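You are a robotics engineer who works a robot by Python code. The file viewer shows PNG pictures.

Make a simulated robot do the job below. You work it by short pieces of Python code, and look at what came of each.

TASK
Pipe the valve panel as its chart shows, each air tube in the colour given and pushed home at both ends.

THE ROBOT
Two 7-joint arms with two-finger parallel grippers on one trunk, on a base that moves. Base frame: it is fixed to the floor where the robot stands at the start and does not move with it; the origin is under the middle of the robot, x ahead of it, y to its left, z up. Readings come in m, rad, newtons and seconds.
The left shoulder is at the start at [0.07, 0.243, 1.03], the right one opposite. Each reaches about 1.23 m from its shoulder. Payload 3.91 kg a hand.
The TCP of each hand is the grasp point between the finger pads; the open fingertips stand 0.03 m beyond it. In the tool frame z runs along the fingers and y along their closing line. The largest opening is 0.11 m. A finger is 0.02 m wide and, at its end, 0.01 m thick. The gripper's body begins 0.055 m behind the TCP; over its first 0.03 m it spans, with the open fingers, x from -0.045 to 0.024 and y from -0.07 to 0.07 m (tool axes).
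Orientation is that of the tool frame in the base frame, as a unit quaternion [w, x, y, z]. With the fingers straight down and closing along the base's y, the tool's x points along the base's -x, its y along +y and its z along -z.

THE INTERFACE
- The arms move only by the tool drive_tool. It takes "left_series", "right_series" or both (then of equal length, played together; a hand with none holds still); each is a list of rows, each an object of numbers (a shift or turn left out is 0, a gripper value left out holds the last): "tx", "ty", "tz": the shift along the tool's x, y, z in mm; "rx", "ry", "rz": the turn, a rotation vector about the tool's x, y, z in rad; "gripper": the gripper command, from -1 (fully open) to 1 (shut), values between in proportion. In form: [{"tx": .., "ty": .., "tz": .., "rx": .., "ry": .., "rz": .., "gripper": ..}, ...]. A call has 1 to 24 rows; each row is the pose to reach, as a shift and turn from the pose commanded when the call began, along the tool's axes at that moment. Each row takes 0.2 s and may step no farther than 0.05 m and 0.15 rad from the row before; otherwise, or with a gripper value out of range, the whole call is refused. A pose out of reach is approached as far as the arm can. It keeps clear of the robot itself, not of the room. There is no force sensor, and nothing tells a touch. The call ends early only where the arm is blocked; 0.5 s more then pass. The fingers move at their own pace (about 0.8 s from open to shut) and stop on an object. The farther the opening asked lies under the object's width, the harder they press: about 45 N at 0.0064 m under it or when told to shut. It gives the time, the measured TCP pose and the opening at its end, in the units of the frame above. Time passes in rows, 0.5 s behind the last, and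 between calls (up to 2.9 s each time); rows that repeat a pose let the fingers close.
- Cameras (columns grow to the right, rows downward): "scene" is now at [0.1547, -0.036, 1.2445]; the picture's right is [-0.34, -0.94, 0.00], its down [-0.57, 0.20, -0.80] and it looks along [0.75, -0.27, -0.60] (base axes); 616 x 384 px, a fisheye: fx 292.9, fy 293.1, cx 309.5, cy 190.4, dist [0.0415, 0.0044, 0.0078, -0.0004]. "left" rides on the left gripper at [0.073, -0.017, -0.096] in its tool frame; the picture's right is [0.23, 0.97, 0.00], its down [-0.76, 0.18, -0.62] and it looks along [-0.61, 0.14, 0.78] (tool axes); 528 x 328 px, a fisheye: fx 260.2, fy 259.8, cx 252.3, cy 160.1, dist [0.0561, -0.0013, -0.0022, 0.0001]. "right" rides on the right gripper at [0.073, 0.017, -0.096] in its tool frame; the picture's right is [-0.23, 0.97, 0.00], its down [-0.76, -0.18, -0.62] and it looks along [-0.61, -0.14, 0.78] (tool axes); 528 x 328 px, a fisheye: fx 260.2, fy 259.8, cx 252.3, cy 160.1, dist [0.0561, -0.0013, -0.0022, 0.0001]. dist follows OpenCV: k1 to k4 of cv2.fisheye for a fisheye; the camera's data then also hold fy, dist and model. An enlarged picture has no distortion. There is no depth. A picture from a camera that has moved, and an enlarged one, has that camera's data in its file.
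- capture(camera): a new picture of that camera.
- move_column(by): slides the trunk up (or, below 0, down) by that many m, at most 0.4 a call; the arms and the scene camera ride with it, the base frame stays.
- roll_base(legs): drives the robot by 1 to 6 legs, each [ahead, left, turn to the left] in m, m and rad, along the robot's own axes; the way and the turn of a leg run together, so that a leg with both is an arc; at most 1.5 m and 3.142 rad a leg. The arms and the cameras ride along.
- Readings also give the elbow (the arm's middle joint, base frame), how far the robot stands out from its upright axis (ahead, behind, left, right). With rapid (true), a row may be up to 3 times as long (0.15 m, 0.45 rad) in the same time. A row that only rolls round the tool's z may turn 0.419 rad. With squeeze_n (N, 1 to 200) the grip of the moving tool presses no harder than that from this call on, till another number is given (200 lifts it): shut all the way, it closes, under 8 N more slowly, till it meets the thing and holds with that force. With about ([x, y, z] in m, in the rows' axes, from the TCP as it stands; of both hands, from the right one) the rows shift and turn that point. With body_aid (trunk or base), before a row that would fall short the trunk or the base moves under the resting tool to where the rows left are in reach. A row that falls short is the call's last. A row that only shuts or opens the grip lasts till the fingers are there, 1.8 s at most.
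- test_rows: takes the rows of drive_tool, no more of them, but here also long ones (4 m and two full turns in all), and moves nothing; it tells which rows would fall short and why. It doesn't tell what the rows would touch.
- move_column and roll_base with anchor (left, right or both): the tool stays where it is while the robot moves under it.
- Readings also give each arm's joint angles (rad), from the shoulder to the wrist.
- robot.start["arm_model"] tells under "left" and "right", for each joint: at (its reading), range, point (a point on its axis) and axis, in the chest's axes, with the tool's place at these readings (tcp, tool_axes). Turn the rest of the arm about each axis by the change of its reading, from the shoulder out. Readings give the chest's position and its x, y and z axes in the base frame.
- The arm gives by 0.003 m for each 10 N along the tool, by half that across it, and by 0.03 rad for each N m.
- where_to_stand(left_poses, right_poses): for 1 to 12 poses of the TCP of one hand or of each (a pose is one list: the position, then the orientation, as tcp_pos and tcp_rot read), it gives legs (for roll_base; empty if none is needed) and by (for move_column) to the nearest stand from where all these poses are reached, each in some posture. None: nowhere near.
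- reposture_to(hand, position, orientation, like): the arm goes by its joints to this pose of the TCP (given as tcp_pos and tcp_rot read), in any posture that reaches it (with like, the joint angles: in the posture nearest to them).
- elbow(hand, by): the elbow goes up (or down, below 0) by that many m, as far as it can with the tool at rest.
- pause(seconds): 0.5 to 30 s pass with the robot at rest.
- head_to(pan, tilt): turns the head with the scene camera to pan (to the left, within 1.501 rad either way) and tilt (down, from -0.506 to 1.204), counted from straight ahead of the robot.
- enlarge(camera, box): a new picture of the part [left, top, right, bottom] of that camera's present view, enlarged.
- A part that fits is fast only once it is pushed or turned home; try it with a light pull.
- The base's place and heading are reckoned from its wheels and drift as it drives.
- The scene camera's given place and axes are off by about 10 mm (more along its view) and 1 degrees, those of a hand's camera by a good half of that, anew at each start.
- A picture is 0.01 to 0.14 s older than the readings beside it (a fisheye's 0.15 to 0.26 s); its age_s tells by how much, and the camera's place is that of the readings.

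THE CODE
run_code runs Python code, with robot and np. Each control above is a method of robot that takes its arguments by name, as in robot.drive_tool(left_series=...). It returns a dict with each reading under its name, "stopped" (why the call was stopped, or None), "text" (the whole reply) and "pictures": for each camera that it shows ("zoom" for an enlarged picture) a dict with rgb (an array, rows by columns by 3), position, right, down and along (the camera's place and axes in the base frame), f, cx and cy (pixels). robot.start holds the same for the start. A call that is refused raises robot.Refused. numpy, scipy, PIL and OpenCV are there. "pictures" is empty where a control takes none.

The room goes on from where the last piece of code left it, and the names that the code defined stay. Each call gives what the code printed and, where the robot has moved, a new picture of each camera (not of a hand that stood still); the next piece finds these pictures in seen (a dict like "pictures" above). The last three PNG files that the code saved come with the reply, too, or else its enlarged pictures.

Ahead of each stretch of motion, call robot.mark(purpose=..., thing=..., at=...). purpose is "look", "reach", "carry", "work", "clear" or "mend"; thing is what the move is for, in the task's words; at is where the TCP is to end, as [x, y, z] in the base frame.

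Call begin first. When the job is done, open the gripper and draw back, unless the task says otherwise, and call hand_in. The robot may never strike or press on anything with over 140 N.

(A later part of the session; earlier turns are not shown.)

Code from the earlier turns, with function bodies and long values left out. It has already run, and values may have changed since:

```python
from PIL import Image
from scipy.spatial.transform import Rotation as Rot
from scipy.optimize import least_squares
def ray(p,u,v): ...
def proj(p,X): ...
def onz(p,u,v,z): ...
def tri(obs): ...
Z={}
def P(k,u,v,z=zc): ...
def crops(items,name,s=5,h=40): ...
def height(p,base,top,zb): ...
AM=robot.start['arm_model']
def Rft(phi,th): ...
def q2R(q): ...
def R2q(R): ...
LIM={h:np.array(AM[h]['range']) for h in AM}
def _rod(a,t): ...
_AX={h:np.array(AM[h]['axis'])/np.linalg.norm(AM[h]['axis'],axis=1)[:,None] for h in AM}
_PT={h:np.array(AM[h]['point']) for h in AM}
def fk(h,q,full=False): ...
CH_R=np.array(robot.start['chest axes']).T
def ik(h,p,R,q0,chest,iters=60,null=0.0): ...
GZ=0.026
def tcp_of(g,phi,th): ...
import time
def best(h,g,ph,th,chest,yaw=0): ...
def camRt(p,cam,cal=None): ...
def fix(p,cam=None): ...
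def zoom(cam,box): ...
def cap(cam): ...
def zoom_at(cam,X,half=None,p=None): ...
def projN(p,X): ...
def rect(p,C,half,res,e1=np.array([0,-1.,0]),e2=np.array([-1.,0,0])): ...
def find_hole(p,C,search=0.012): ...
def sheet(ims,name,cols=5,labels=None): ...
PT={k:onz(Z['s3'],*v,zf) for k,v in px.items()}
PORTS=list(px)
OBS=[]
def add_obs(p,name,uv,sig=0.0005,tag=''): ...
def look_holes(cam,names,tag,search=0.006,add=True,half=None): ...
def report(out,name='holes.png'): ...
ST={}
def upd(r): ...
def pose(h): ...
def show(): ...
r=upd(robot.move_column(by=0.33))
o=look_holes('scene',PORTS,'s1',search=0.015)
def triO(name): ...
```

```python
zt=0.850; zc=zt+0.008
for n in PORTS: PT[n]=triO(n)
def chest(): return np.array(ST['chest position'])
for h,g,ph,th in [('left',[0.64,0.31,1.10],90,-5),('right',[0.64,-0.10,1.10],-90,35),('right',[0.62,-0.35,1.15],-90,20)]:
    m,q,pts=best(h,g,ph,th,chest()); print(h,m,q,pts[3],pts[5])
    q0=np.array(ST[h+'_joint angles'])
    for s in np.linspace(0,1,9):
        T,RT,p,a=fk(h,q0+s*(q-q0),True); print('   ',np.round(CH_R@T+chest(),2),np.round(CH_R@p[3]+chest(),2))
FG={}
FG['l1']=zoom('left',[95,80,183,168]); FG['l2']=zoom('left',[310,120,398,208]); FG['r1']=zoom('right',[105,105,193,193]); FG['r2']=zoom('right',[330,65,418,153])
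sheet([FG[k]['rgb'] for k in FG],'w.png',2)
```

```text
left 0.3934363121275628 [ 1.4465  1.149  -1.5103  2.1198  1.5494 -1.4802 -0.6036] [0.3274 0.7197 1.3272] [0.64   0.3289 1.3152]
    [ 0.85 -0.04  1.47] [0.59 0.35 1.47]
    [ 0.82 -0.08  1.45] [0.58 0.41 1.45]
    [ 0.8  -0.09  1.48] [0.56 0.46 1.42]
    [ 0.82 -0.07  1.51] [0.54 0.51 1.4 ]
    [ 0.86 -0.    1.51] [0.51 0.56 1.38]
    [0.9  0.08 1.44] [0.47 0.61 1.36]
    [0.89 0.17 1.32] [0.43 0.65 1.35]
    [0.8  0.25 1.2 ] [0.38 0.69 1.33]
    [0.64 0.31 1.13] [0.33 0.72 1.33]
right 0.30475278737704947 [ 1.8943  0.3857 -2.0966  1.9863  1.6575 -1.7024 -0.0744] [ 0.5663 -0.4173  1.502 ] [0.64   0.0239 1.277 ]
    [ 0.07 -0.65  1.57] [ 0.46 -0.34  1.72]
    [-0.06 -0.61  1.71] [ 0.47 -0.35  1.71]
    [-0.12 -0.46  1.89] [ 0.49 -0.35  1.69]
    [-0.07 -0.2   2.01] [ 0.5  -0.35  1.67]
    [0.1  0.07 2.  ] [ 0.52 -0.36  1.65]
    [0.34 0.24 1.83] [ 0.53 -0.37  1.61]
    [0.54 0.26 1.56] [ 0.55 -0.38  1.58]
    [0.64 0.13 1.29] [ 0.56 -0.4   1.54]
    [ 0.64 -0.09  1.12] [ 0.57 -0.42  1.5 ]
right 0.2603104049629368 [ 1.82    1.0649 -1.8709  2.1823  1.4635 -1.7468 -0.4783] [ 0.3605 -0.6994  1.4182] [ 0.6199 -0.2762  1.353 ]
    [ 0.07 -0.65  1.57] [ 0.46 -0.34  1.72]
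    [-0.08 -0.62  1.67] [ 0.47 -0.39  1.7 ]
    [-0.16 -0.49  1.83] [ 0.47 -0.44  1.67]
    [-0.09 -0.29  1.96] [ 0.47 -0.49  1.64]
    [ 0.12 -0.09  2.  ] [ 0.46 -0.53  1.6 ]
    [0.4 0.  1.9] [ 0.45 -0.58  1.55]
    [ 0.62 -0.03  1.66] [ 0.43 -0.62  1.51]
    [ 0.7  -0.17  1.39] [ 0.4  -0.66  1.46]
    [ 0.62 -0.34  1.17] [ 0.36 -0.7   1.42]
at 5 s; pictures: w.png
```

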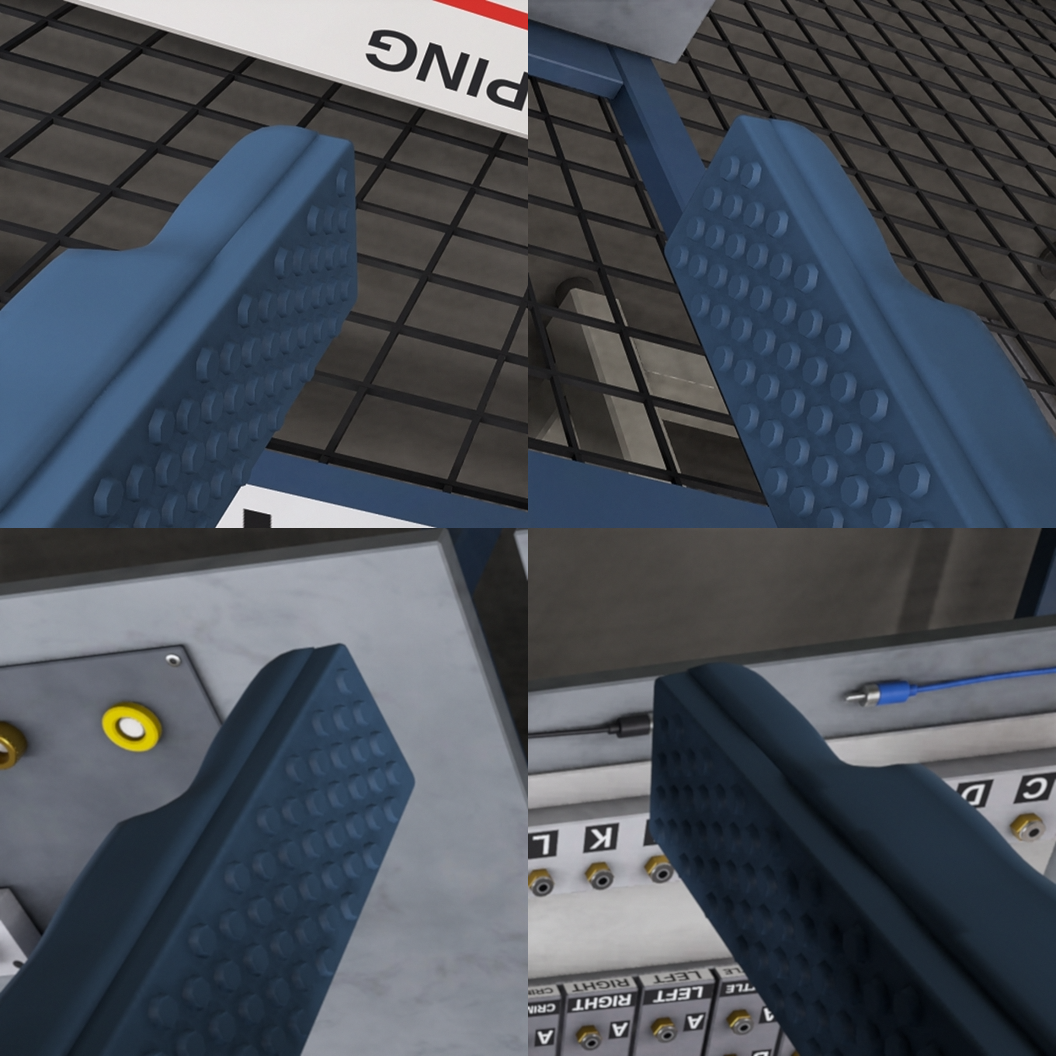

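```python
FOBS=[]
def add_f(p,h,uv,Xtool,sig=0.003):
    P_,R_=pose(h); b=np.array([(uv[0]-p['cx'])/p['f'],(uv[1]-p['cy'])/p['f'],1.]); b/=np.linalg.norm(b)
    FOBS.append(dict(cam=h,pose={k:np.array(p[k]) for k in ['position','right','down','along']},b=b,X=P_+R_@np.array(Xtool),sig=sig,Xt=np.array(Xtool),P=P_,R=R_))
for k,h,uv,X in [('l1','left',(352,142),(0.01,-0.0549,0.03)),('l1','left',(356,303),(-0.01,-0.0549,0.03)),('l2','left',(212,116),(0.01,0.0549,0.03)),('l2','left',(138,248),(-0.01,0.0549,0.03)),
 ('r1','right',(344,115),(0.01,-0.0549,0.03)),('r1','right',(415,253),(-0.01,-0.0549,0.03)),('r2','right',(127,152),(0.01,0.0549,0.03)),('r2','right',(123,302),(-0.01,0.0549,0.03))]:
    add_f(FG[k],h,uv,X); print(k,uv,projN(FG[k],FOBS[-1]['X']))
o=look_holes('right',PORTS,'r1',search=0.012,add=False); report(o)
for n,f in o.items():
    if f['ok']: add_obs(f['z'],n,f['uv'],tag='r1')
g=[0.64,0.30,1.08]; m,q,pts=best('left',g,90,0,chest()); p,R=tcp_of(g,90,0)
robot.mark(purpose='reach',thing='red air tube',at=p.tolist())
try:
    r=upd(robot.reposture_to(hand='left',position=p.tolist(),orientation=R2q(R),like=q.tolist())); show()
except robot.Refused as e: print('refused',e)
```

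```text
l1 (352, 142) [371.3471 113.5345]
l1 (356, 303) [373.2683 276.9479]
l2 (212, 116) [203.3432  85.5623]
l2 (138, 248) [126.0453 225.9303]
r1 (344, 115) [335.3546 159.9301]
r1 (415, 253) [411.4816 300.355 ]
r2 (127, 152) [107.345  191.0405]
r2 (123, 302) [105.277  347.2659]
C [ 0.5279 -0.1256  0.9054] d [  1.9 -11.2] r 3.01 rms 0.08 sc 0.90 True
D [ 0.5121 -0.1653  0.9054] d [-9.9 -8.3] r 2.40 rms 0.49 sc 0.18 False
E [ 0.5152 -0.2049  0.9051] d [-2.9 -5.1] r 3.55 rms 0.85 sc 0.01 False
F [ 0.5196 -0.2422  0.905 ] d [5.5 0.1] r 2.90 rms 0.46 sc 0.21 False
G [ 0.5114 -0.2776  0.905 ] d [1.3 7.4] r 3.18 rms 0.63 sc 0.12 False
H [ 0.5092 -0.32    0.9051] d [3.1 7.5] r 2.70 rms 0.55 sc 0.19 False
J [ 0.5028 -0.3788  0.9049] d [ 0.6 -8.6] r 2.68 rms 0.09 sc 0.90 False
K [ 0.4986 -0.4211  0.9048] d [ 0.4 -8.2] r 2.65 rms 0.08 sc 0.95 False
L [ 0.4947 -0.4633  0.9045] d [ 0.3 -7.6] r 2.76 rms 0.07 sc 1.06 True
FO [ 0.6906 -0.1142  0.9041] d [0.3 2.7] r 2.84 rms 0.62 sc 0.21 False
P [ 0.6993 -0.1865  0.9041] d [12.3 -3.8] r 2.81 rms 0.71 sc 0.12 False
clA [ 0.668  -0.2333  0.9044] d [1.9 9.3] r 2.43 rms 0.78 sc 0.15 False
clB [ 0.7092 -0.2588  0.9044] d [ -2.5 -12. ] r 3.51 rms 0.61 sc 0.34 False
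shA [ 0.66   -0.3125  0.9046] d [ -0.5 -10.6] r 2.68 rms 0.09 sc 0.99 False
shB [ 0.7051 -0.317   0.9044] d [ -1.  -10.8] r 2.89 rms 0.07 sc 0.85 True
leA [ 0.6544 -0.3713  0.9042] d [-0.7 -9.7] r 2.67 rms 0.09 sc 1.04 False
leB [ 0.6995 -0.3758  0.9041] d [ -1.2 -10.1] r 2.84 rms 0.08 sc 0.85 True
riA [ 0.6486 -0.4302  0.9041] d [-1.  -9.1] r 2.62 rms 0.11 sc 0.98 False
riB [ 0.6938 -0.4347  0.904 ] d [-1.4 -9.4] r 2.75 rms 0.11 sc 0.81 True
crA [ 0.6429 -0.4891  0.904 ] d [-1.2 -8.5] r 2.57 rms 0.12 sc 0.93 False
left tcp [0.6406 0.299  1.1063] g [0.6406 0.2989 1.0803] w 0.1098 q [ 1.44  1.1  -1.54  2.14  1.47 -1.52 -0.54] elb [0.34 0.71 1.32]
right tcp [ 0.0799 -0.6463  1.5672] g [ 0.0799 -0.6463  1.5412] w 0.1099 q [2.28 0.13 0.89 2.14 0.7  1.58 0.62] elb [ 0.46 -0.34  1.73]
t 11.3 chest [0.0101, 0.0016, 1.3604] base [0.0019, 0.0001, 0.001] head [-0.342, 0.635]
at 11 s; pictures: scene, left, holes.png
```

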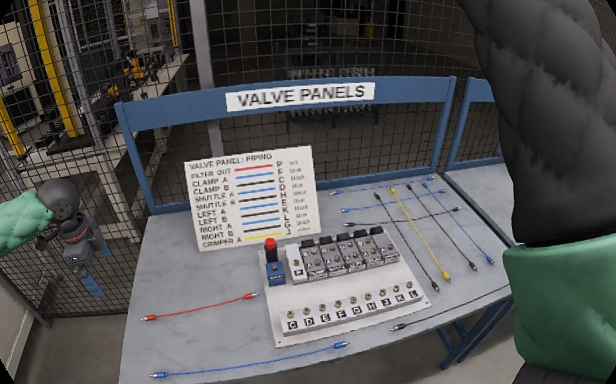

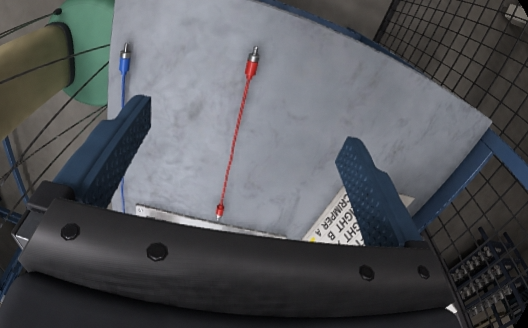

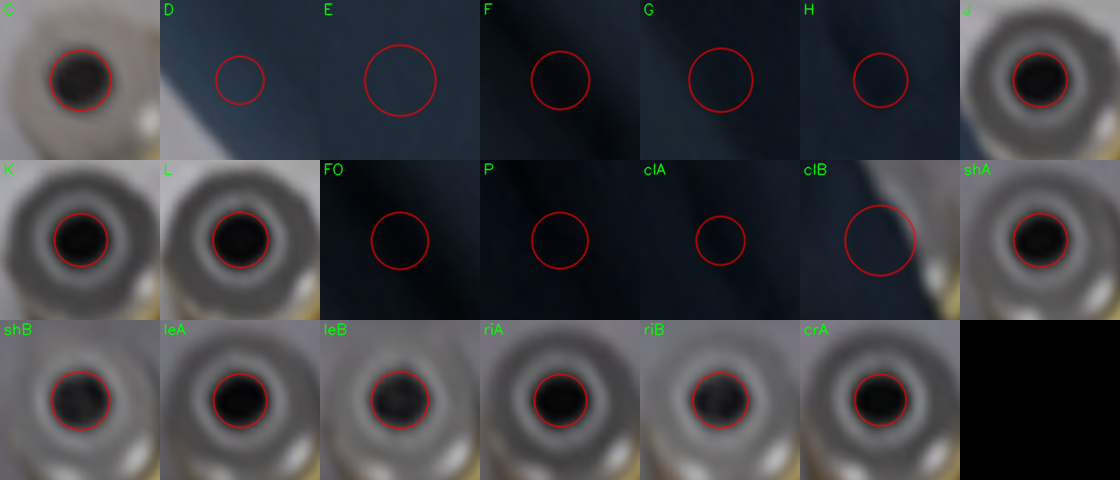

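```python
for n,f in o.items():
    if not f['ok'] and f['score']>0.8: add_obs(f['z'],n,f['uv'],tag='r1')
Z['g']=zoom('scene',[10,170,140,300])
Z['lr']=zoom('left',[207,20,295,108])
Z['lr2']=zoom('left',[120,160,260,240])
print(r['text'])
print({k:v for k,v in Z['g'].items() if k!='rgb'})
q0=np.array(ST['right_joint angles'])
def devi(h,q0,q1):
    P_=np.array([CH_R@fk(h,q0+s*(q1-q0))[0]+chest() for s in np.linspace(0,1,15)]); a,b=P_[0],P_[-1]; u=(b-a)/np.linalg.norm(b-a)
    t=np.clip((P_-a)@u,0,np.linalg.norm(b-a)); return np.linalg.norm(P_-a-t[:,None]*u,axis=1).max(),P_
for q1 in [[0.8,0.4,-1.1,1.8,1.1,-1.1,-0.4],[0.7,0.5,-0.3,1.9,0.7,-0.8,0],[1.0,0.9,0,1.6,0.7,0,0.3]]:
    print(devi('right',q0,np.array(q1))[0])
```

```text
time_s: 11.3
left_tcp_pos: [0.6406, 0.299, 1.1063]
left_tcp_rot: [0.001, 0.707, 0.707, -0.001]
left_gripper_width: 0.1098
left_joint angles: [1.44, 1.105, -1.541, 2.136, 1.47, -1.522, -0.541]
left_elbow: [0.344, 0.7092, 1.3246]
right_tcp_pos: [0.0799, -0.6463, 1.5672]
right_tcp_rot: [0.0, 0.0, 1.0, 0.0]
right_gripper_width: 0.1099
right_joint angles: [2.278, 0.126, 0.887, 2.136, 0.696, 1.583, 0.621]
right_elbow: [0.4597, -0.3386, 1.7255]
trunk travel left (down, up): [-0.805, 0.135]
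robot x, y, heading: [0.0019, 0.0001, 0.001]
stands out: [0.711, 0.27, 0.792, 0.717]
chest position: [0.0101, 0.0016, 1.3604]
chest axes: [[1.0, 0.0, -0.007], [0.0, 1.0, -0.0009], [0.007, 0.0009, 1.0]]
head pan, tilt: [-0.342, 0.635]
{'position': array([ 0.1547, -0.032 ,  1.5762]), 'right': array([-0.3352, -0.9422,  0.0032]), 'down': array([-0.565 ,  0.1983, -0.8009]), 'along': array([ 0.7539, -0.2702, -0.5988]), 'f': 670.6, 'cx': 1047.0, 'cy': 150.1, 'age_s': 0.22, 'cam': 'scene'}
0.68572516742381
0.46684328925181307
0.3134185844107793
at 11 s; pictures: 064_zoom.png, 065_zoom.png, 066_zoom.png
```

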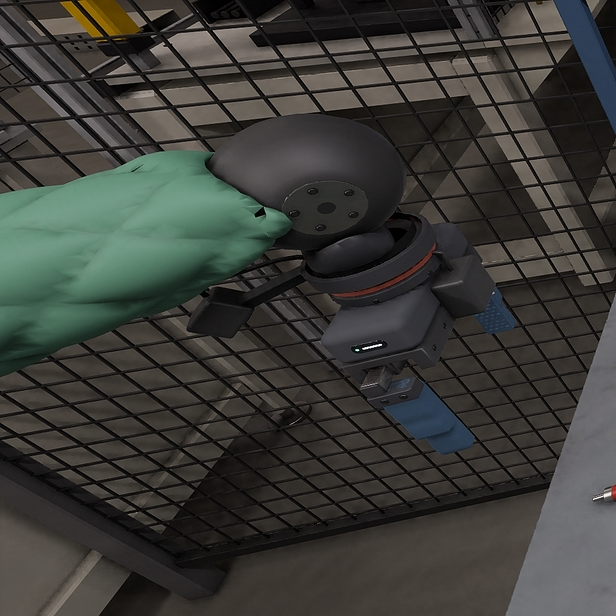

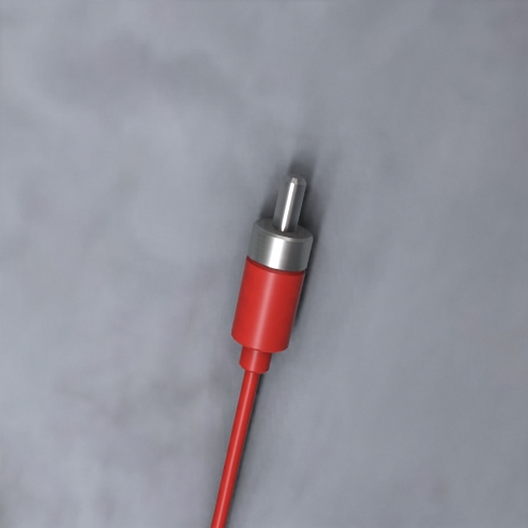

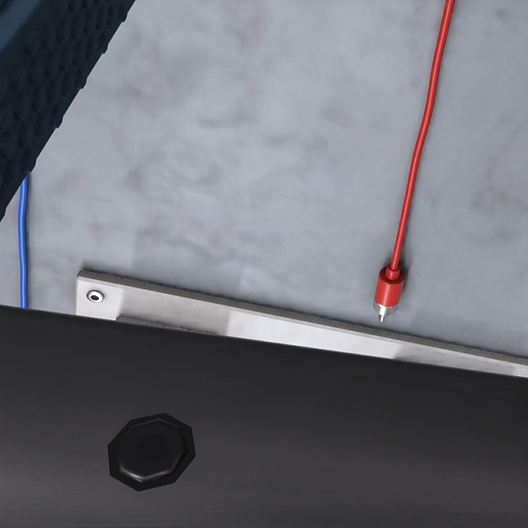

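```python
o=look_holes('scene',PORTS,'s2',search=0.012)
print(np.array([(f['X']-PT[n])[:2]*1000 for n,f in o.items()]).T.round(1))
for t in ['s0','s1','s2']: print([ob['pose'] for ob in OBS if ob['tag']==t][0])
# pose of the scene camera relative to the holes alone
def pnp(tag):
    L=[ob for ob in OBS if ob['tag']==tag]
    def res(x):
        out=[]
        for ob in L:
            R,t=camRt(ob['pose'],ob['cam']); R=Rot.from_rotvec(x[3:]).as_matrix()@R; v=R.T@(PT[ob['name']]-t-x[:3]); out.append(v/np.linalg.norm(v)-ob['b'])
        return np.ravel(out)
    s=least_squares(res,np.zeros(6),x_scale=0.001); return s.x*1000,np.std(s.fun)*1000
for t in ['s0','s1','s2']: print(t,pnp(t))
sheet([f['vis'] for f in o.values()][:3],'holes.png')
```

```text
[[-0.4 -0.5 -0.4 -0.5 -0.4 -0.4 -0.5 -0.5 -0.5  0.   0.1  0.1  0.  -0.2  0.  -0.  -0.1 -0.1 -0.1 -0.3]
 [-0.1 -0.1 -0.2 -0.3 -0.2 -0.4 -0.4 -0.5 -0.4  0.1  0.  -0.1 -0.2 -0.4 -0.3 -0.4 -0.4 -0.4 -0.4 -0.5]]
{'position': array([ 0.1547, -0.036 ,  1.2445]), 'right': array([-0.3352, -0.9422,  0.001 ]), 'down': array([-0.5666,  0.2007, -0.7992]), 'along': array([ 0.7528, -0.2684, -0.6011])}
{'position': array([ 0.1581, -0.0367,  1.572 ]), 'right': array([-0.3352, -0.9422,  0.0011]), 'down': array([-0.5668,  0.2007, -0.799 ]), 'along': array([ 0.7526, -0.2684, -0.6013])}
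{'position': array([ 0.1547, -0.032 ,  1.5762]), 'right': array([-0.3352, -0.9422,  0.0032]), 'down': array([-0.565 ,  0.1983, -0.8009]), 'along': array([ 0.7539, -0.2702, -0.5988])}
s0 (array([-0.0295,  0.4164,  0.4779, -0.036 ,  0.5335, -0.3316]), np.float64(0.04120104981036864))
s1 (array([-0.4874, -0.4574, -0.9291,  0.0749, -1.0398,  0.3436]), np.float64(0.031394974804964934))
s2 (array([ 1.8923,  1.0446, -1.218 , -1.3823,  0.9247, -0.7288]), np.float64(0.053960930201147596))
at 11 s; pictures: holes.png
```

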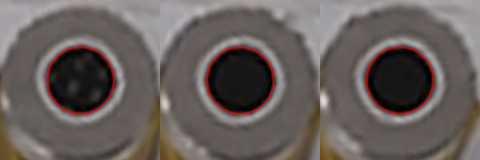

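```python
g=[0.635,-0.15,1.10]; m,q,pts=best('right',g,-90,25,chest()); p,R=tcp_of(g,-90,25); print(m,q,pts[3])
robot.mark(purpose='reach',thing='red air tube',at=p.tolist())
try:
    r=upd(robot.reposture_to(hand='right',position=p.tolist(),orientation=R2q(R),like=q.tolist())); show()
except robot.Refused as e: print('refused',e)
```

```text
0.3456053091759206 [ 1.8199  0.6047 -1.9938  2.0707  1.556  -1.6615 -0.1487] [ 0.5245 -0.5184  1.4608]
refused it found no way there; nothing moved
at 11 s; pictures: scene
```

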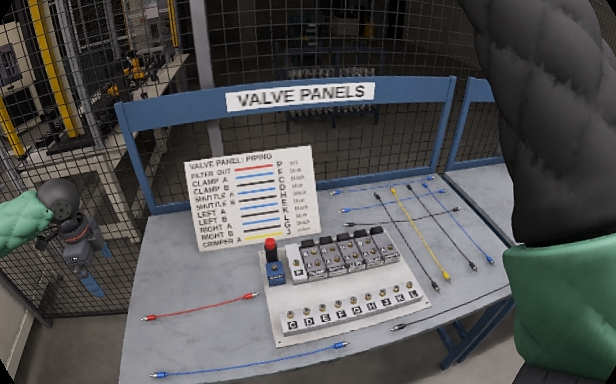

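```python
from scipy.optimize import minimize
def fkN(h,Q):
    m=AM[h]; N=len(Q); R=np.tile(np.eye(3),(N,1,1)); t=np.zeros((N,3)); pts=[]
    for i in range(7):
        a=_AX[h][i]; p=_PT[h][i]; pts.append(R@p+t)
        Ri=Rot.from_rotvec(np.outer(Q[:,i]-m['at'][i],a)).as_matrix()
        t=np.einsum('nij,nj->ni',R,p-Ri@p)+t; R=R@Ri
    c=chest()
    return (R@np.array(m['tcp'])+t)@CH_R.T+c,np.stack(pts,1)@CH_R.T+c
q0=np.array(ST['right_joint angles']); qg=q.copy()
ss=np.linspace(0,1,13)[:,None]
def segcost(qa,qb,verbose=False):
    T,pts=fkN('right',qa+ss*(qb-qa)); a,b=T[0],T[-1]; L=np.linalg.norm(b-a)+1e-9; u=(b-a)/L
    t=np.clip((T-a)@u,0,L); dev=np.linalg.norm(T-a-t[:,None]*u,axis=1).max(); sink=min(a[2],b[2])-T[:,2].min()
    el,wr=pts[:,3],pts[:,5]
    pen=max(0,dev-0.17)+max(0,sink-0.03)+max(0,1.02-el[:,2].min())+max(0,1.1-T[:,2].min())+max(0,1.15-wr[:,2].min())+max(0,T[:,0].max()-0.88)+max(0,wr[:,0].max()-0.85)
    hd=np.array([0.05,0,1.55]); pen+=max(0,0.38-np.linalg.norm(T-hd,axis=1).min())+max(0,0.38-np.linalg.norm(wr-hd,axis=1).min())+max(0,-1.1-T[:,1].min())
    if verbose: print('dev',dev,'sink',sink,'pen',pen); print(np.hstack([T,el,wr])[::2].round(2))
    return 30*pen+np.linalg.norm(np.diff(T,axis=0),axis=1).sum()+0.2*np.linalg.norm(qb-qa)
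lo,hi=LIM['right'].T
def cost(x):
    Q=[q0,*x.reshape(-1,7),qg]
    return sum(segcost(a,b) for a,b in zip(Q[:-1],Q[1:]))+20*np.sum(np.maximum(0,np.tile(lo,len(x)//7)+0.12-x)+np.maximum(0,x-np.tile(hi,len(x)//7)+0.12))
rng=np.random.default_rng(0); res=[]; t0=time.time()
for k in range(8):
    x0=(q0+qg)/2+rng.normal(0,0.4,7)+np.array([-1,0.3,0.4,0,0,0,0])
    s=minimize(cost,x0,method='Powell',options=dict(maxfev=1500,xtol=1e-2,ftol=1e-3)); res.append((s.fun,s.x))
res.sort(key=lambda a:a[0]); print([round(a[0],2) for a in res],time.time()-t0)
qm=res[0][1]; print(qm); segcost(q0,qm,True); segcost(qm,qg,True)
```

```text
[np.float64(2.77), np.float64(2.77), np.float64(2.81), np.float64(2.87), np.float64(2.9), np.float64(3.16), np.float64(3.26), np.float64(4.17)] 5.460758686065674
[ 0.3539  1.4425 -0.2873  2.3928  0.8506  1.4072  0.3143]
dev 0.16999316692570712 sink 0.0 pen 0
[[ 0.07 -0.64  1.57  0.46 -0.34  1.73  0.07 -0.65  1.76]
 [ 0.03 -0.62  1.58  0.52 -0.44  1.58  0.09 -0.62  1.76]
 [ 0.02 -0.57  1.63  0.52 -0.54  1.42  0.15 -0.57  1.77]
 [ 0.08 -0.5   1.68  0.44 -0.63  1.3   0.26 -0.51  1.75]
 [ 0.19 -0.43  1.69  0.33 -0.7   1.24  0.38 -0.46  1.67]
 [ 0.31 -0.38  1.63  0.22 -0.75  1.24  0.46 -0.43  1.54]
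 [ 0.4  -0.34  1.51  0.13 -0.77  1.3   0.48 -0.42  1.36]]
dev 0.16987984400292555 sink 0.016872718921174368 pen 0
[[ 0.4  -0.34  1.51  0.13 -0.77  1.3   0.48 -0.42  1.36]
 [ 0.53 -0.28  1.48  0.19 -0.75  1.24  0.52 -0.39  1.33]
 [ 0.63 -0.18  1.41  0.27 -0.72  1.22  0.56 -0.33  1.31]
 [ 0.68 -0.08  1.31  0.35 -0.68  1.23  0.59 -0.25  1.3 ]
 [ 0.67 -0.02  1.19  0.43 -0.63  1.28  0.61 -0.17  1.3 ]
 [ 0.64 -0.04  1.12  0.49 -0.58  1.36  0.62 -0.1   1.3 ]
 [ 0.64 -0.14  1.12  0.52 -0.52  1.46  0.63 -0.06  1.3 ]]
at 11 s; pictures: none, as the robot has not moved
```

```python
CH_R=np.array(ST['chest axes']).T
T,RT=fk('right',qm); pm=CH_R@T+chest(); Rm=CH_R@RT
robot.mark(purpose='reach',thing='red air tube',at=p.tolist())
try:
    r=upd(robot.reposture_to(hand='right',position=pm.tolist(),orientation=R2q(Rm),like=qm.tolist())); show()
    r=upd(robot.reposture_to(hand='right',position=p.tolist(),orientation=R2q(R),like=qg.tolist())); show()
except robot.Refused as e: print('refused',e)
```

```text
refused it found no way there; nothing moved
at 11 s; pictures: scene
```

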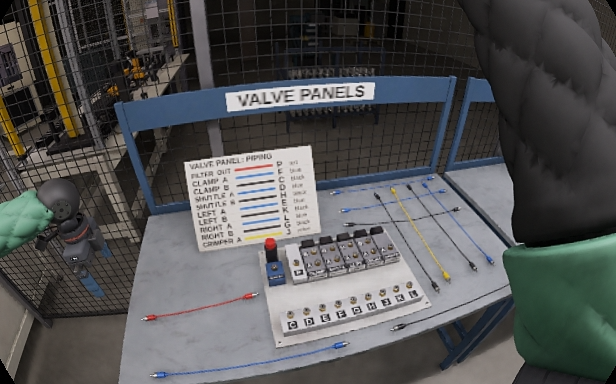

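```python
def rows_from(P0,R0,poses,grips=None):
    out=[]
    for i,(P_,R_) in enumerate(poses):
        t=R0.T@(np.array(P_)-P0)*1000; rv=Rot.from_matrix(R0.T@R_).as_rotvec()
        d=dict(tx=float(t[0]),ty=float(t[1]),tz=float(t[2]),rx=float(rv[0]),ry=float(rv[1]),rz=float(rv[2]))
        if grips is not None and grips[i] is not None: d['gripper']=float(grips[i])
        out.append(d)
    return out
P0,R0=pose('right')
r=robot.test_rows(right_series=rows_from(P0,R0,[tcp_of([0.5,-0.55,1.3],-135,0),(p,R)])); print(r['text']); print({k:v for k,v in r.items() if k!='text'})
r=robot.test_rows(right_series=rows_from(P0,R0,[(pm,Rm),(p,R)])); print(r['text'])
r=robot.test_rows(right_series=rows_from(P0,R0,[tcp_of([0.6,-0.55,1.35],-180,-80),tcp_of([0.69,-0.3,1.1],-96,-45),(p,R),tcp_of([0.642,-0.028,zc],-90,45)])); print(r['text'])
```

```text
right hand would fall short: row 2 (row 2: the arm would meet the robot's body; short by 0.351 m and 0.663 rad; another posture of the arm reaches the last pose; with body_aid the robot looks for a place from which the rows are in reach)
{'stopped': None, 'right hand would fall short': "row 2 (row 2: the arm would meet the robot's body; short by 0.351 m and 0.663 rad; another posture of the arm reaches the last pose; with body_aid the robot looks for a place from which the rows are in reach)", 'pictures': {}}
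right hand would fall short: row 2 (row 2: the arm would meet the robot's body; short by 0.235 m and 1.623 rad; another posture of the arm reaches the last pose; with body_aid the robot looks for a place from which the rows are in reach)
right hand would fall short: row 3, 4 (row 3: the arm would meet the robot's body; short by 0.153 m and 1.1 rad; another posture of the arm reaches the last pose; with body_aid the robot looks for a place from which the rows are in reach)
at 11 s; pictures: scene
```

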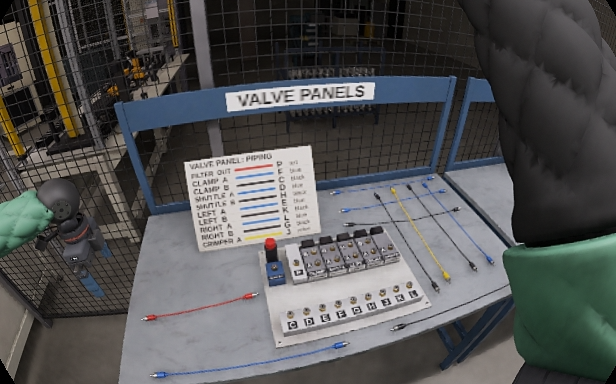

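```python
def segcost(qa,qb,verbose=False):
    T,pts=fkN('right',qa+ss*(qb-qa)); a,b=T[0],T[-1]
    dev=np.linalg.norm(T-a-ss*(b-a),axis=1).max(); sink=min(a[2],b[2])-T[:,2].min()
    el,wr=pts[:,3],pts[:,5]
    pen=max(0,dev-0.13)+max(0,sink-0.02)+max(0,1.02-el[:,2].min())+max(0,1.1-T[:,2].min())+max(0,1.15-wr[:,2].min())+max(0,T[:,0].max()-0.88)+max(0,wr[:,0].max()-0.85)
    hd=np.array([0.05,0,1.55]); pen+=max(0,0.5-np.linalg.norm(T-hd,axis=1).min())+max(0,0.5-np.linalg.norm(wr-hd,axis=1).min())+max(0,-1.1-T[:,1].min())
    if verbose: print('dev',dev,'sink',sink,'pen',pen); print(np.hstack([T,el,wr])[::3].round(2))
    return 30*pen+np.linalg.norm(np.diff(T,axis=0),axis=1).sum()+0.25*np.linalg.norm(qb-qa)
hi=hi.copy(); hi[3]=2.35
t0=time.time()
for nv in [1,2]:
    res=[]
    for k in range(8):
        x0=np.concatenate([q0+(qg-q0)*(i+1)/(nv+1)+rng.normal(0,0.3,7)+np.array([-1,0.3,0.4,0,0,0,0]) for i in range(nv)])
        s=minimize(cost,x0,method='Powell',options=dict(maxfev=2500,xtol=1e-2,ftol=1e-3)); res.append((s.fun,s.x))
    res.sort(key=lambda a:a[0]); print([round(a[0],2) for a in res],time.time()-t0)
    Q=[q0,*res[0][1].reshape(-1,7),qg]; print(np.array(Q).round(2))
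    for a,b in zip(Q[:-1],Q[1:]): segcost(a,b,True)
    globals()['Q%d'%nv]=Q
```

```text
[np.float64(7.39), np.float64(7.4), np.float64(7.42), np.float64(8.92), np.float64(9.77), np.float64(10.47), np.float64(10.54), np.float64(13.28)] 5.973468065261841
[[ 2.28  0.13  0.89  2.14  0.7   1.58  0.62]
 [-0.43  1.54  0.55  2.23  0.35  1.89  0.33]
 [ 1.82  0.6  -1.99  2.07  1.56 -1.66 -0.15]]
dev 0.14154808029838972 sink 0.0 pen 0.011548080298389718
[[ 0.07 -0.64  1.57  0.46 -0.33  1.73  0.07 -0.64  1.76]
 [ 0.06 -0.62  1.54  0.54 -0.51  1.4   0.16 -0.68  1.7 ]
 [ 0.1  -0.56  1.59  0.36 -0.66  1.18  0.25 -0.65  1.67]
 [ 0.24 -0.49  1.59  0.14 -0.75  1.2   0.39 -0.59  1.6 ]
 [ 0.36 -0.41  1.46  0.1  -0.78  1.36  0.52 -0.51  1.41]]
dev 0.2493391980885444 sink 0.020248179257315257 pen 0.11958737734585966
[[ 0.36 -0.41  1.46  0.1  -0.78  1.36  0.52 -0.51  1.41]
 [ 0.55 -0.37  1.45  0.13 -0.76  1.23  0.55 -0.5   1.31]
 [ 0.72 -0.21  1.33  0.27 -0.7   1.17  0.61 -0.35  1.27]
 [ 0.7  -0.03  1.17  0.44 -0.62  1.25  0.64 -0.16  1.29]
 [ 0.64 -0.14  1.13  0.52 -0.52  1.46  0.64 -0.06  1.3 ]]
[np.float64(2.94), np.float64(3.03), np.float64(3.03), np.float64(3.07), np.float64(3.12), np.float64(3.37), np.float64(3.5), np.float64(3.7)] 29.738855838775635
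[[ 2.28  0.13  0.89  2.14  0.7   1.58  0.62]
 [ 0.78  0.76  0.05  2.23  0.64  1.33  0.38]
 [ 1.06  1.11 -1.05  2.23  0.53  0.11  0.16]
 [ 1.82  0.6  -1.99  2.07  1.56 -1.66 -0.15]]
dev 0.12989617519046834 sink 0.0 pen 0
[[ 0.07 -0.64  1.57  0.46 -0.33  1.73  0.07 -0.64  1.76]
 [ 0.05 -0.61  1.61  0.55 -0.41  1.56  0.14 -0.61  1.78]
 [ 0.1  -0.56  1.67  0.55 -0.49  1.38  0.25 -0.55  1.77]
 [ 0.21 -0.49  1.69  0.49 -0.55  1.22  0.4  -0.49  1.71]
 [ 0.35 -0.42  1.64  0.37 -0.61  1.11  0.52 -0.44  1.56]]
dev 0.1295757953877768 sink 0.0 pen 0
[[ 0.35 -0.42  1.64  0.37 -0.61  1.11  0.52 -0.44  1.56]
 [ 0.43 -0.31  1.66  0.37 -0.64  1.15  0.55 -0.37  1.53]
 [ 0.52 -0.21  1.62  0.36 -0.66  1.19  0.58 -0.32  1.48]
 [ 0.6  -0.14  1.52  0.34 -0.69  1.22  0.59 -0.3   1.41]
 [ 0.67 -0.13  1.38  0.31 -0.71  1.25  0.59 -0.3   1.33]]
dev 0.12928674025410242 sink 0.00956386895123651 pen 0
[[ 0.67 -0.13  1.38  0.31 -0.71  1.25  0.59 -0.3   1.33]
 [ 0.72 -0.07  1.29  0.39 -0.67  1.27  0.61 -0.23  1.32]
 [ 0.71 -0.04  1.19  0.45 -0.62  1.32  0.62 -0.15  1.31]
 [ 0.68 -0.07  1.12  0.5  -0.57  1.38  0.63 -0.1   1.31]
 [ 0.64 -0.14  1.13  0.52 -0.52  1.46  0.64 -0.06  1.3 ]]
at 11 s; pictures: none, as the robot has not moved
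```

```python
def rep_q(h,q):
    T,RT=fk(h,q); Rc=np.array(ST['chest axes']).T; P_=Rc@T+chest(); U,_,V=np.linalg.svd(Rc@RT)
    return upd(robot.reposture_to(hand=h,position=P_.tolist(),orientation=R2q(U@V),like=list(map(float,q))))
robot.mark(purpose='reach',thing='red air tube',at=p.tolist())
try:
    rep_q('right',Q2[1]); show()
    rep_q('right',Q2[2]); show()
    r=upd(robot.reposture_to(hand='right',position=p.tolist(),orientation=R2q(R),like=qg.tolist())); show()
except robot.Refused as e: print('refused',e)
```

```text
refused it found no way there; nothing moved
at 11 s; pictures: scene
```

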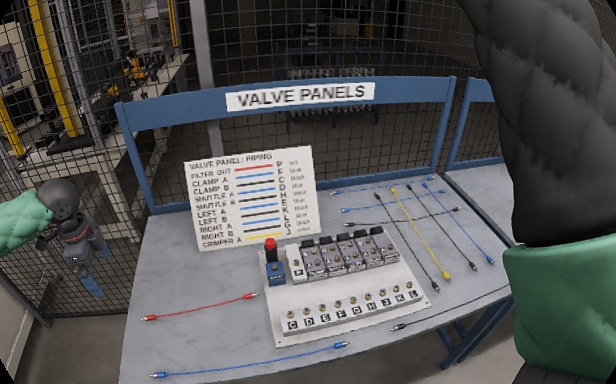

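```python
def qpose(h,q):
    T,RT=fk(h,q); Rc=np.array(ST['chest axes']).T; U,_,V=np.linalg.svd(Rc@RT); return Rc@T+chest(),U@V
def test(h,poses):
    P0,R0=pose(h); r=robot.test_rows(**{h+'_series':rows_from(P0,R0,poses)}); return r['text']
for name,Q in [('Q2',Q2),('Q1',Q1),('qm',[q0,qm,qg])]:
    ps=[qpose('right',a+s*(b-a)) for a,b in zip(Q[:-1],Q[1:]) for s in [0.25,0.5,0.75,1]]
    try: print(name,test('right',ps+[tcp_of([0.642,-0.028,zc],-90,45)]))
    except robot.Refused as e: print(name,e)
for g,ph,th in [([0.5,-0.7,1.3],-180,-45),([0.4,-0.8,1.2],-180,0),([0.6,-0.8,1.4],-180,-90),([0.3,-0.9,1.2],-180,-45),([0.1,-0.8,1.1],-180,0)]:
    try: print(g,ph,th,test('right',[tcp_of(g,ph,th),tcp_of([0.69,-0.3,1.1],-96,-45),(p,R),tcp_of([0.642,-0.028,zc],-90,45)]))
    except robot.Refused as e: print(e)
Image.fromarray(np.zeros((8,8,3),np.uint8)).save('n.png')
```

```text
Q2 right hand would fall short: row 7 (row 7: joint 6 at its end (1 is at the shoulder); short by 0.107 m and 4.276 rad; another posture of the arm reaches the last pose; with body_aid the robot looks for a place from which the rows are in reach)
Q1 right hand would fall short: row 5, 6, 7, 8, 9 (row 5: joint 2, 6 at its end (1 is at the shoulder); short by 0.12 m and 3.491 rad; another posture of the arm reaches the last pose; with body_aid the robot looks for a place from which the rows are in reach)
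qm right hand would fall short: row 5, 9 (row 5: joint 2, 6 at its end (1 is at the shoulder); short by 0.144 m and 3.665 rad; another posture of the arm reaches the last pose; with body_aid the robot looks for a place from which the rows are in reach)
[0.5, -0.7, 1.3] -180 -45 right hand would fall short: row 3, 4 (row 3: the arm would meet the robot's body; short by 0.155 m and 1.117 rad; another posture of the arm reaches the last pose; with body_aid the robot looks for a place from which the rows are in reach)
[0.4, -0.8, 1.2] -180 0 right hand would fall short: row 3, 4 (row 3: the arm would meet the robot's body; short by 0.152 m and 1.082 rad; another posture of the arm reaches the last pose; with body_aid the robot looks for a place from which the rows are in reach)
[0.6, -0.8, 1.4] -180 -90 right hand would fall short: row 3, 4 (row 3: the arm would meet the robot's body; short by 0.156 m and 1.117 rad; another posture of the arm reaches the last pose; with body_aid the robot looks for a place from which the rows are in reach)
[0.3, -0.9, 1.2] -180 -45 right hand would fall short: row 3, 4 (row 3: the arm would meet the robot's body; short by 0.156 m and 1.117 rad; another posture of the arm reaches the last pose; with body_aid the robot looks for a place from which the rows are in reach)
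[0.1, -0.8, 1.1] -180 0 right hand would fall short: row 3, 4 (row 3: the arm would meet the robot's body; short by 0.152 m and 1.082 rad; another posture of the arm reaches the last pose; with body_aid the robot looks for a place from which the rows are in reach)
at 11 s; pictures: scene, n.png
```

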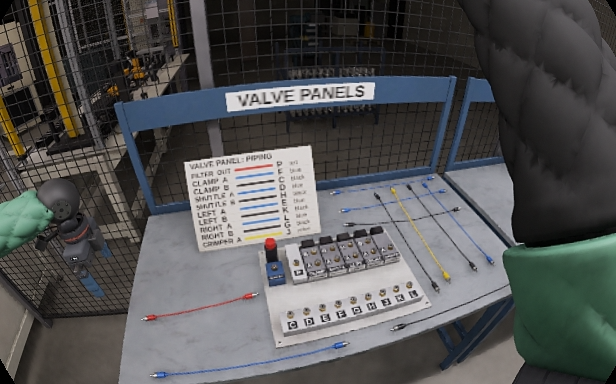

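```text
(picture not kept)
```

```python
robot.mark(purpose='reach',thing='red air tube',at=p.tolist())
for s in [0.8,0.6,0.4]:
    try:
        r=rep_q('right',q0+s*(Q2[1]-q0)); print(s,'ok',q0+s*(Q2[1]-q0)); show(); break
    except robot.Refused as e: print(s,'refused',e)
```

```text
0.8 refused it found no way there; nothing moved
0.6 refused it found no way there; nothing moved
0.4 ok [1.6776 0.3791 0.554  2.1736 0.6749 1.4823 0.5251]
left tcp [0.6403 0.2987 1.1061] g [0.6403 0.2986 1.0801] w 0.1098 q [ 1.44  1.1  -1.54  2.14  1.47 -1.52 -0.54] elb [0.35 0.71 1.33]
right tcp [ 0.0704 -0.5843  1.6422] g [ 0.0524 -0.5859  1.6235] w 0.1099 q [ 2.29 -0.22  1.04  2.18 -0.    1.14  1.4 ] elb [ 0.46 -0.16  1.73]
t 14.1 chest [0.0095, 0.0029, 1.3604] base [0.0019, 0.0001, 0.001] head [-0.342, 0.635]
at 14 s; pictures: scene, right
```

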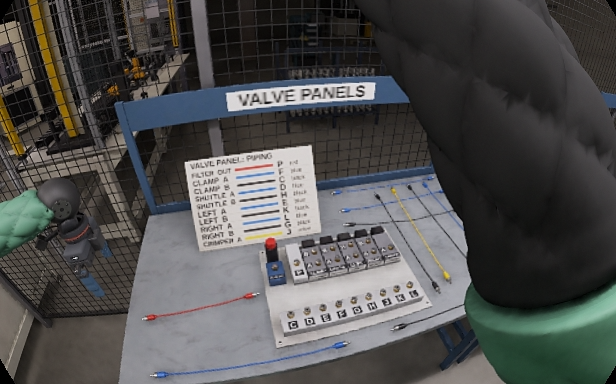

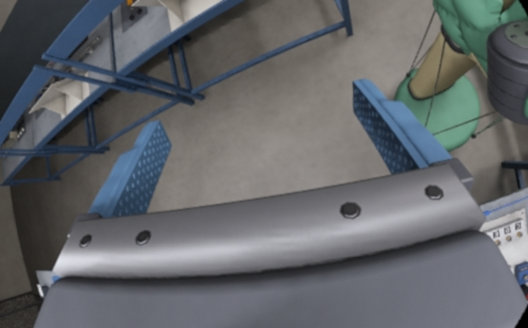

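```python
robot.mark(purpose='reach',thing='red air tube',at=p.tolist())
r=upd(robot.elbow(hand='right',by=-0.45)); show()
```

```text
Traceback (most recent call last):
  File "code27", line 3, in <module>
    r=upd(robot.elbow(hand='right',by=-0.45)); show()
          ~~~~~~~~~~~^^^^^^^^^^^^^^^^^^^^^^^
Refused: -0.45 is not a number from -0.4 to 0.4
at 14 s; pictures: none, as the robot has not moved
```

```python
r=upd(robot.elbow(hand='right',by=-0.4)); show(); print(r['text'][:300])
```

```text
left tcp [0.6408 0.2984 1.1062] g [0.6408 0.2983 1.0802] w 0.1098 q [ 1.44  1.1  -1.54  2.13  1.48 -1.52 -0.54] elb [0.35 0.71 1.32]
right tcp [ 0.0718 -0.5871  1.6415] g [ 0.0537 -0.5886  1.6228] w 0.1099 q [1.37 0.93 0.37 2.17 0.91 1.94 0.06] elb [ 0.38 -0.68  1.33]
t 18.2 chest [0.0097, -0.0002, 1.3567] base [0.0019, 0.0001, 0.001] head [-0.342, 0.635]
time_s: 18.2
left_tcp_pos: [0.6408, 0.2984, 1.1062]
left_tcp_rot: [0.001, 0.709, 0.706, -0.002]
left_gripper_width: 0.1098
left_joint angles: [1.443, 1.105, -1.539, 2.135, 1.475, -1.525, -0.541]
left_elbow: [0.3457, 0.7087, 1.3242]
right_tcp_pos: [0.0718, -0.5871, 1.6415]
right_tcp_rot: [-0.365, 0.1
at 18 s; pictures: scene
```

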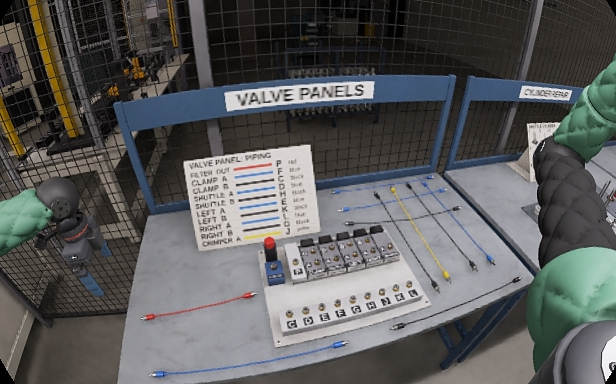

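```python
q0=np.array(ST['right_joint angles'])
pick=tcp_of([0.642,-0.028,zc],-90,45); insP=tcp_of([0.69,-0.18,0.93],-96,-45)
for name,Q in [('a',[q0,Q2[2],qg]),('b',[q0,Q2[1],Q2[2],qg]),('c',[q0,qg])]:
    ps=[qpose('right',a+s*(b-a)) for a,b in zip(Q[:-1],Q[1:]) for s in [0.25,0.5,0.75,1]]
    try: print(name,test('right',ps+[pick]))
    except robot.Refused as e: print(name,e)
print('direct',test('right',[(p,R),pick,insP]))
segcost(q0,qg,True); segcost(q0,Q2[2],True)
```

```text
a right hand would fall short: row 5, 7, 8, 9 (row 5: joint 6 at its end (1 is at the shoulder); short by 0.072 m and 3.595 rad; another posture of the arm reaches the last pose; with body_aid the robot looks for a place from which the rows are in reach)
b right hand would fall short: row 9, 11, 12, 13 (row 9: joint 6 at its end (1 is at the shoulder); short by 0.072 m and 3.595 rad; another posture of the arm reaches the last pose; with body_aid the robot looks for a place from which the rows are in reach)
c right hand would fall short: row 3, 4, 5 (row 3: joint 6 at its end (1 is at the shoulder); short by 0.28 m and 3.072 rad; another posture of the arm reaches the last pose; with body_aid the robot looks for a place from which the rows are in reach)
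direct right hand would fall short: row 1, 2, 3 (row 1: the arm would meet the robot's body; short by 0.439 m and 0.908 rad; another posture of the arm reaches the last pose; with body_aid the robot looks for a place from which the rows are in reach)
dev 0.5616555040327179 sink 0.0 pen 0.4316555040327179
[[ 0.06 -0.58  1.64  0.38 -0.68  1.33  0.19 -0.57  1.78]
 [ 0.21 -0.39  1.88  0.44 -0.64  1.36  0.39 -0.39  1.8 ]
 [ 0.52 -0.06  1.83  0.48 -0.6   1.4   0.53 -0.2   1.7 ]
 [ 0.68  0.07  1.42  0.51 -0.55  1.43  0.61 -0.07  1.52]
 [ 0.64 -0.14  1.12  0.52 -0.52  1.46  0.63 -0.06  1.29]]
dev 0.26672746113139956 sink 0.0 pen 0.15799233821362202
[[ 0.06 -0.58  1.64  0.38 -0.68  1.33  0.19 -0.57  1.78]
 [ 0.15 -0.46  1.75  0.37 -0.69  1.31  0.34 -0.48  1.77]
 [ 0.34 -0.31  1.77  0.36 -0.7   1.29  0.48 -0.39  1.67]
 [ 0.54 -0.19  1.64  0.34 -0.7   1.27  0.57 -0.33  1.52]
 [ 0.67 -0.14  1.37  0.31 -0.71  1.25  0.59 -0.3   1.33]]
at 18 s; pictures: scene
```

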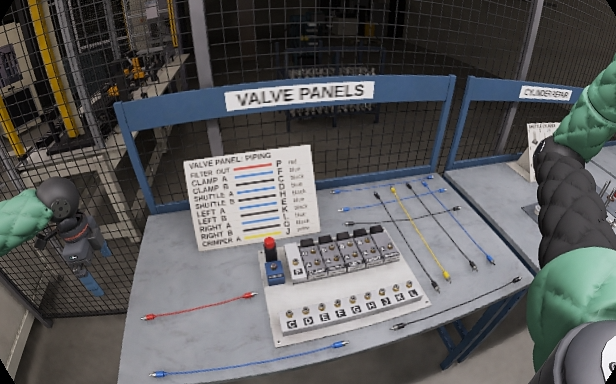

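```python
def hop(qa,qb):
    T,pts=fkN('right',qa+ss*(qb-qa)); a,b=T[0],T[-1]; L=np.linalg.norm(b-a)+1e-9; u=(b-a)/L
    t=np.clip((T-a)@u,0,L); return np.linalg.norm(T-a-t[:,None]*u,axis=1).max(),np.linalg.norm(T-a-ss*(b-a),axis=1).max(),min(a[2],b[2])-T[:,2].min(),T[-1],pts[-1,3],pts[-1,5]
C=[]
for k in range(30000):
    q1=np.array([rng.uniform(0.6,1.6),rng.uniform(0.5,1.4),rng.uniform(-1.8,-1.0),rng.uniform(1.2,2.3),rng.uniform(-2.3,2.3),rng.uniform(-1.6,1.6),rng.uniform(-1,1)])
    d1,d2,sk,T,el,wr=hop(q0,q1)
    if d1<0.18 and sk<0.03 and T[2]>1.1 and T[0]<0.85 and wr[2]>1.15:
        e1,e2,sk2,*_=hop(q1,qg); C.append((max(d1,e1),d1,d2,e1,e2,sk2,q1,T,el,wr))
C.sort(key=lambda c:c[0]); print(len(C))
for c in C[:12]: print(np.round(c[:6],2),c[6].round(2),c[7].round(2),c[8].round(2),c[9].round(2))
```

```text
569
[0.14 0.13 0.15 0.14 0.21 0.  ] [ 1.58  0.58 -1.23  2.13 -2.19  0.64  0.4 ] [0.66 0.14 1.49] [ 0.54 -0.51  1.38] [ 0.58 -0.03  1.52]
[0.14 0.13 0.14 0.14 0.23 0.  ] [ 1.52  0.52 -1.09  1.91 -2.24  0.87  0.86] [0.8  0.09 1.53] [ 0.56 -0.48  1.35] [ 0.67 -0.04  1.57]
[0.14 0.14 0.15 0.13 0.22 0.  ] [ 1.4   0.52 -1.1   2.08 -1.97  0.85  0.26] [0.67 0.14 1.43] [ 0.55 -0.48  1.29] [ 0.6  -0.02  1.49]
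[0.15 0.12 0.14 0.15 0.21 0.  ] [ 1.44  0.56 -1.12  2.19 -2.23  0.64 -0.77] [0.62 0.14 1.48] [ 0.55 -0.5   1.31] [ 0.55 -0.03  1.5 ]
[0.15 0.15 0.17 0.13 0.2  0.  ] [ 1.35  0.61 -1.13  2.14 -2.2   0.49 -0.55] [0.66 0.12 1.44] [ 0.53 -0.52  1.28] [ 0.6  -0.06  1.45]
[0.15 0.13 0.14 0.15 0.25 0.  ] [ 1.34  0.51 -1.06  2.22 -1.74  1.16  0.96] [0.57 0.12 1.36] [ 0.55 -0.48  1.27] [ 0.54 -0.02  1.48]
[0.15 0.11 0.12 0.15 0.26 0.  ] [ 1.46  0.54 -1.07  2.26 -1.95  1.22  0.27] [0.59 0.1  1.41] [ 0.55 -0.49  1.32] [ 0.51 -0.03  1.52]
[0.15 0.15 0.16 0.13 0.2  0.  ] [ 1.4   0.62 -1.13  2.07 -2.16  0.51  0.17] [0.71 0.1  1.47] [ 0.53 -0.53  1.3 ] [ 0.63 -0.07  1.48]
[0.15 0.11 0.12 0.15 0.23 0.  ] [ 1.55  0.54 -1.08  2.16 -1.96  0.9  -0.57] [0.62 0.13 1.51] [ 0.55 -0.49  1.37] [ 0.54 -0.04  1.57]
[0.15 0.15 0.16 0.15 0.23 0.  ] [ 1.45  0.79 -1.17  2.2  -2.23  0.94  0.06] [ 0.72 -0.02  1.41] [ 0.47 -0.6   1.33] [ 0.59 -0.14  1.48]
[0.15 0.15 0.16 0.13 0.24 0.  ] [ 1.55  0.66 -1.13  1.96 -1.85  0.96 -0.51] [0.76 0.03 1.48] [ 0.52 -0.55  1.37] [ 0.66 -0.11  1.57]
[0.16 0.16 0.16 0.15 0.23 0.  ] [ 1.58  0.58 -1.12  1.94 -1.29  0.94 -0.31] [0.67 0.1  1.49] [ 0.54 -0.51  1.38] [ 0.65 -0.07  1.59]
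at 18 s; pictures: none, as the robot has not moved
```

```python
robot.mark(purpose='reach',thing='red air tube',at=p.tolist())
done=False
for c in [C[9],C[2],C[0],C[4],C[5]]:
    try:
        r=rep_q('right',c[6]); print('ok',c[6]); show(); done=True; break
    except robot.Refused as e: print('refused',e)
if done and ST['right_joint angles'][2]<-0.7:
    try:
        r=upd(robot.reposture_to(hand='right',position=p.tolist(),orientation=R2q(R),like=qg.tolist())); show()
    except robot.Refused as e: print('refused 2',e)
```

```text
ok [ 1.4486  0.7897 -1.17    2.1997 -2.2319  0.9406  0.0588]
left tcp [0.64   0.3001 1.1069] g [0.64   0.3    1.0809] w 0.1098 q [ 1.44  1.11 -1.54  2.14  1.47 -1.52 -0.54] elb [0.34 0.71 1.33]
right tcp [ 0.7142 -0.0158  1.4069] g [0.7318 0.0007 1.3972] w 0.1099 q [ 1.8   0.84 -1.57  2.23 -2.29  0.75  0.31] elb [ 0.45 -0.62  1.45]
t 24.4 chest [0.0118, 0.0015, 1.3613] base [0.0019, 0.0001, 0.001] head [-0.342, 0.635]
left tcp [0.6401 0.3    1.1068] g [0.6401 0.2999 1.0808] w 0.1098 q [ 1.45  1.11 -1.54  2.14  1.48 -1.53 -0.54] elb [0.34 0.71 1.32]
right tcp [ 0.6351 -0.1406  1.1235] g [ 0.6352 -0.1517  1.1   ] w 0.1099 q [ 1.8   0.62 -1.95  2.1   1.55 -1.7  -0.13] elb [ 0.52 -0.53  1.45]
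t 31.1 chest [0.0122, 0.0016, 1.3565] base [0.0019, 0.0001, 0.001] head [-0.342, 0.635]
at 31 s; pictures: scene, right
```

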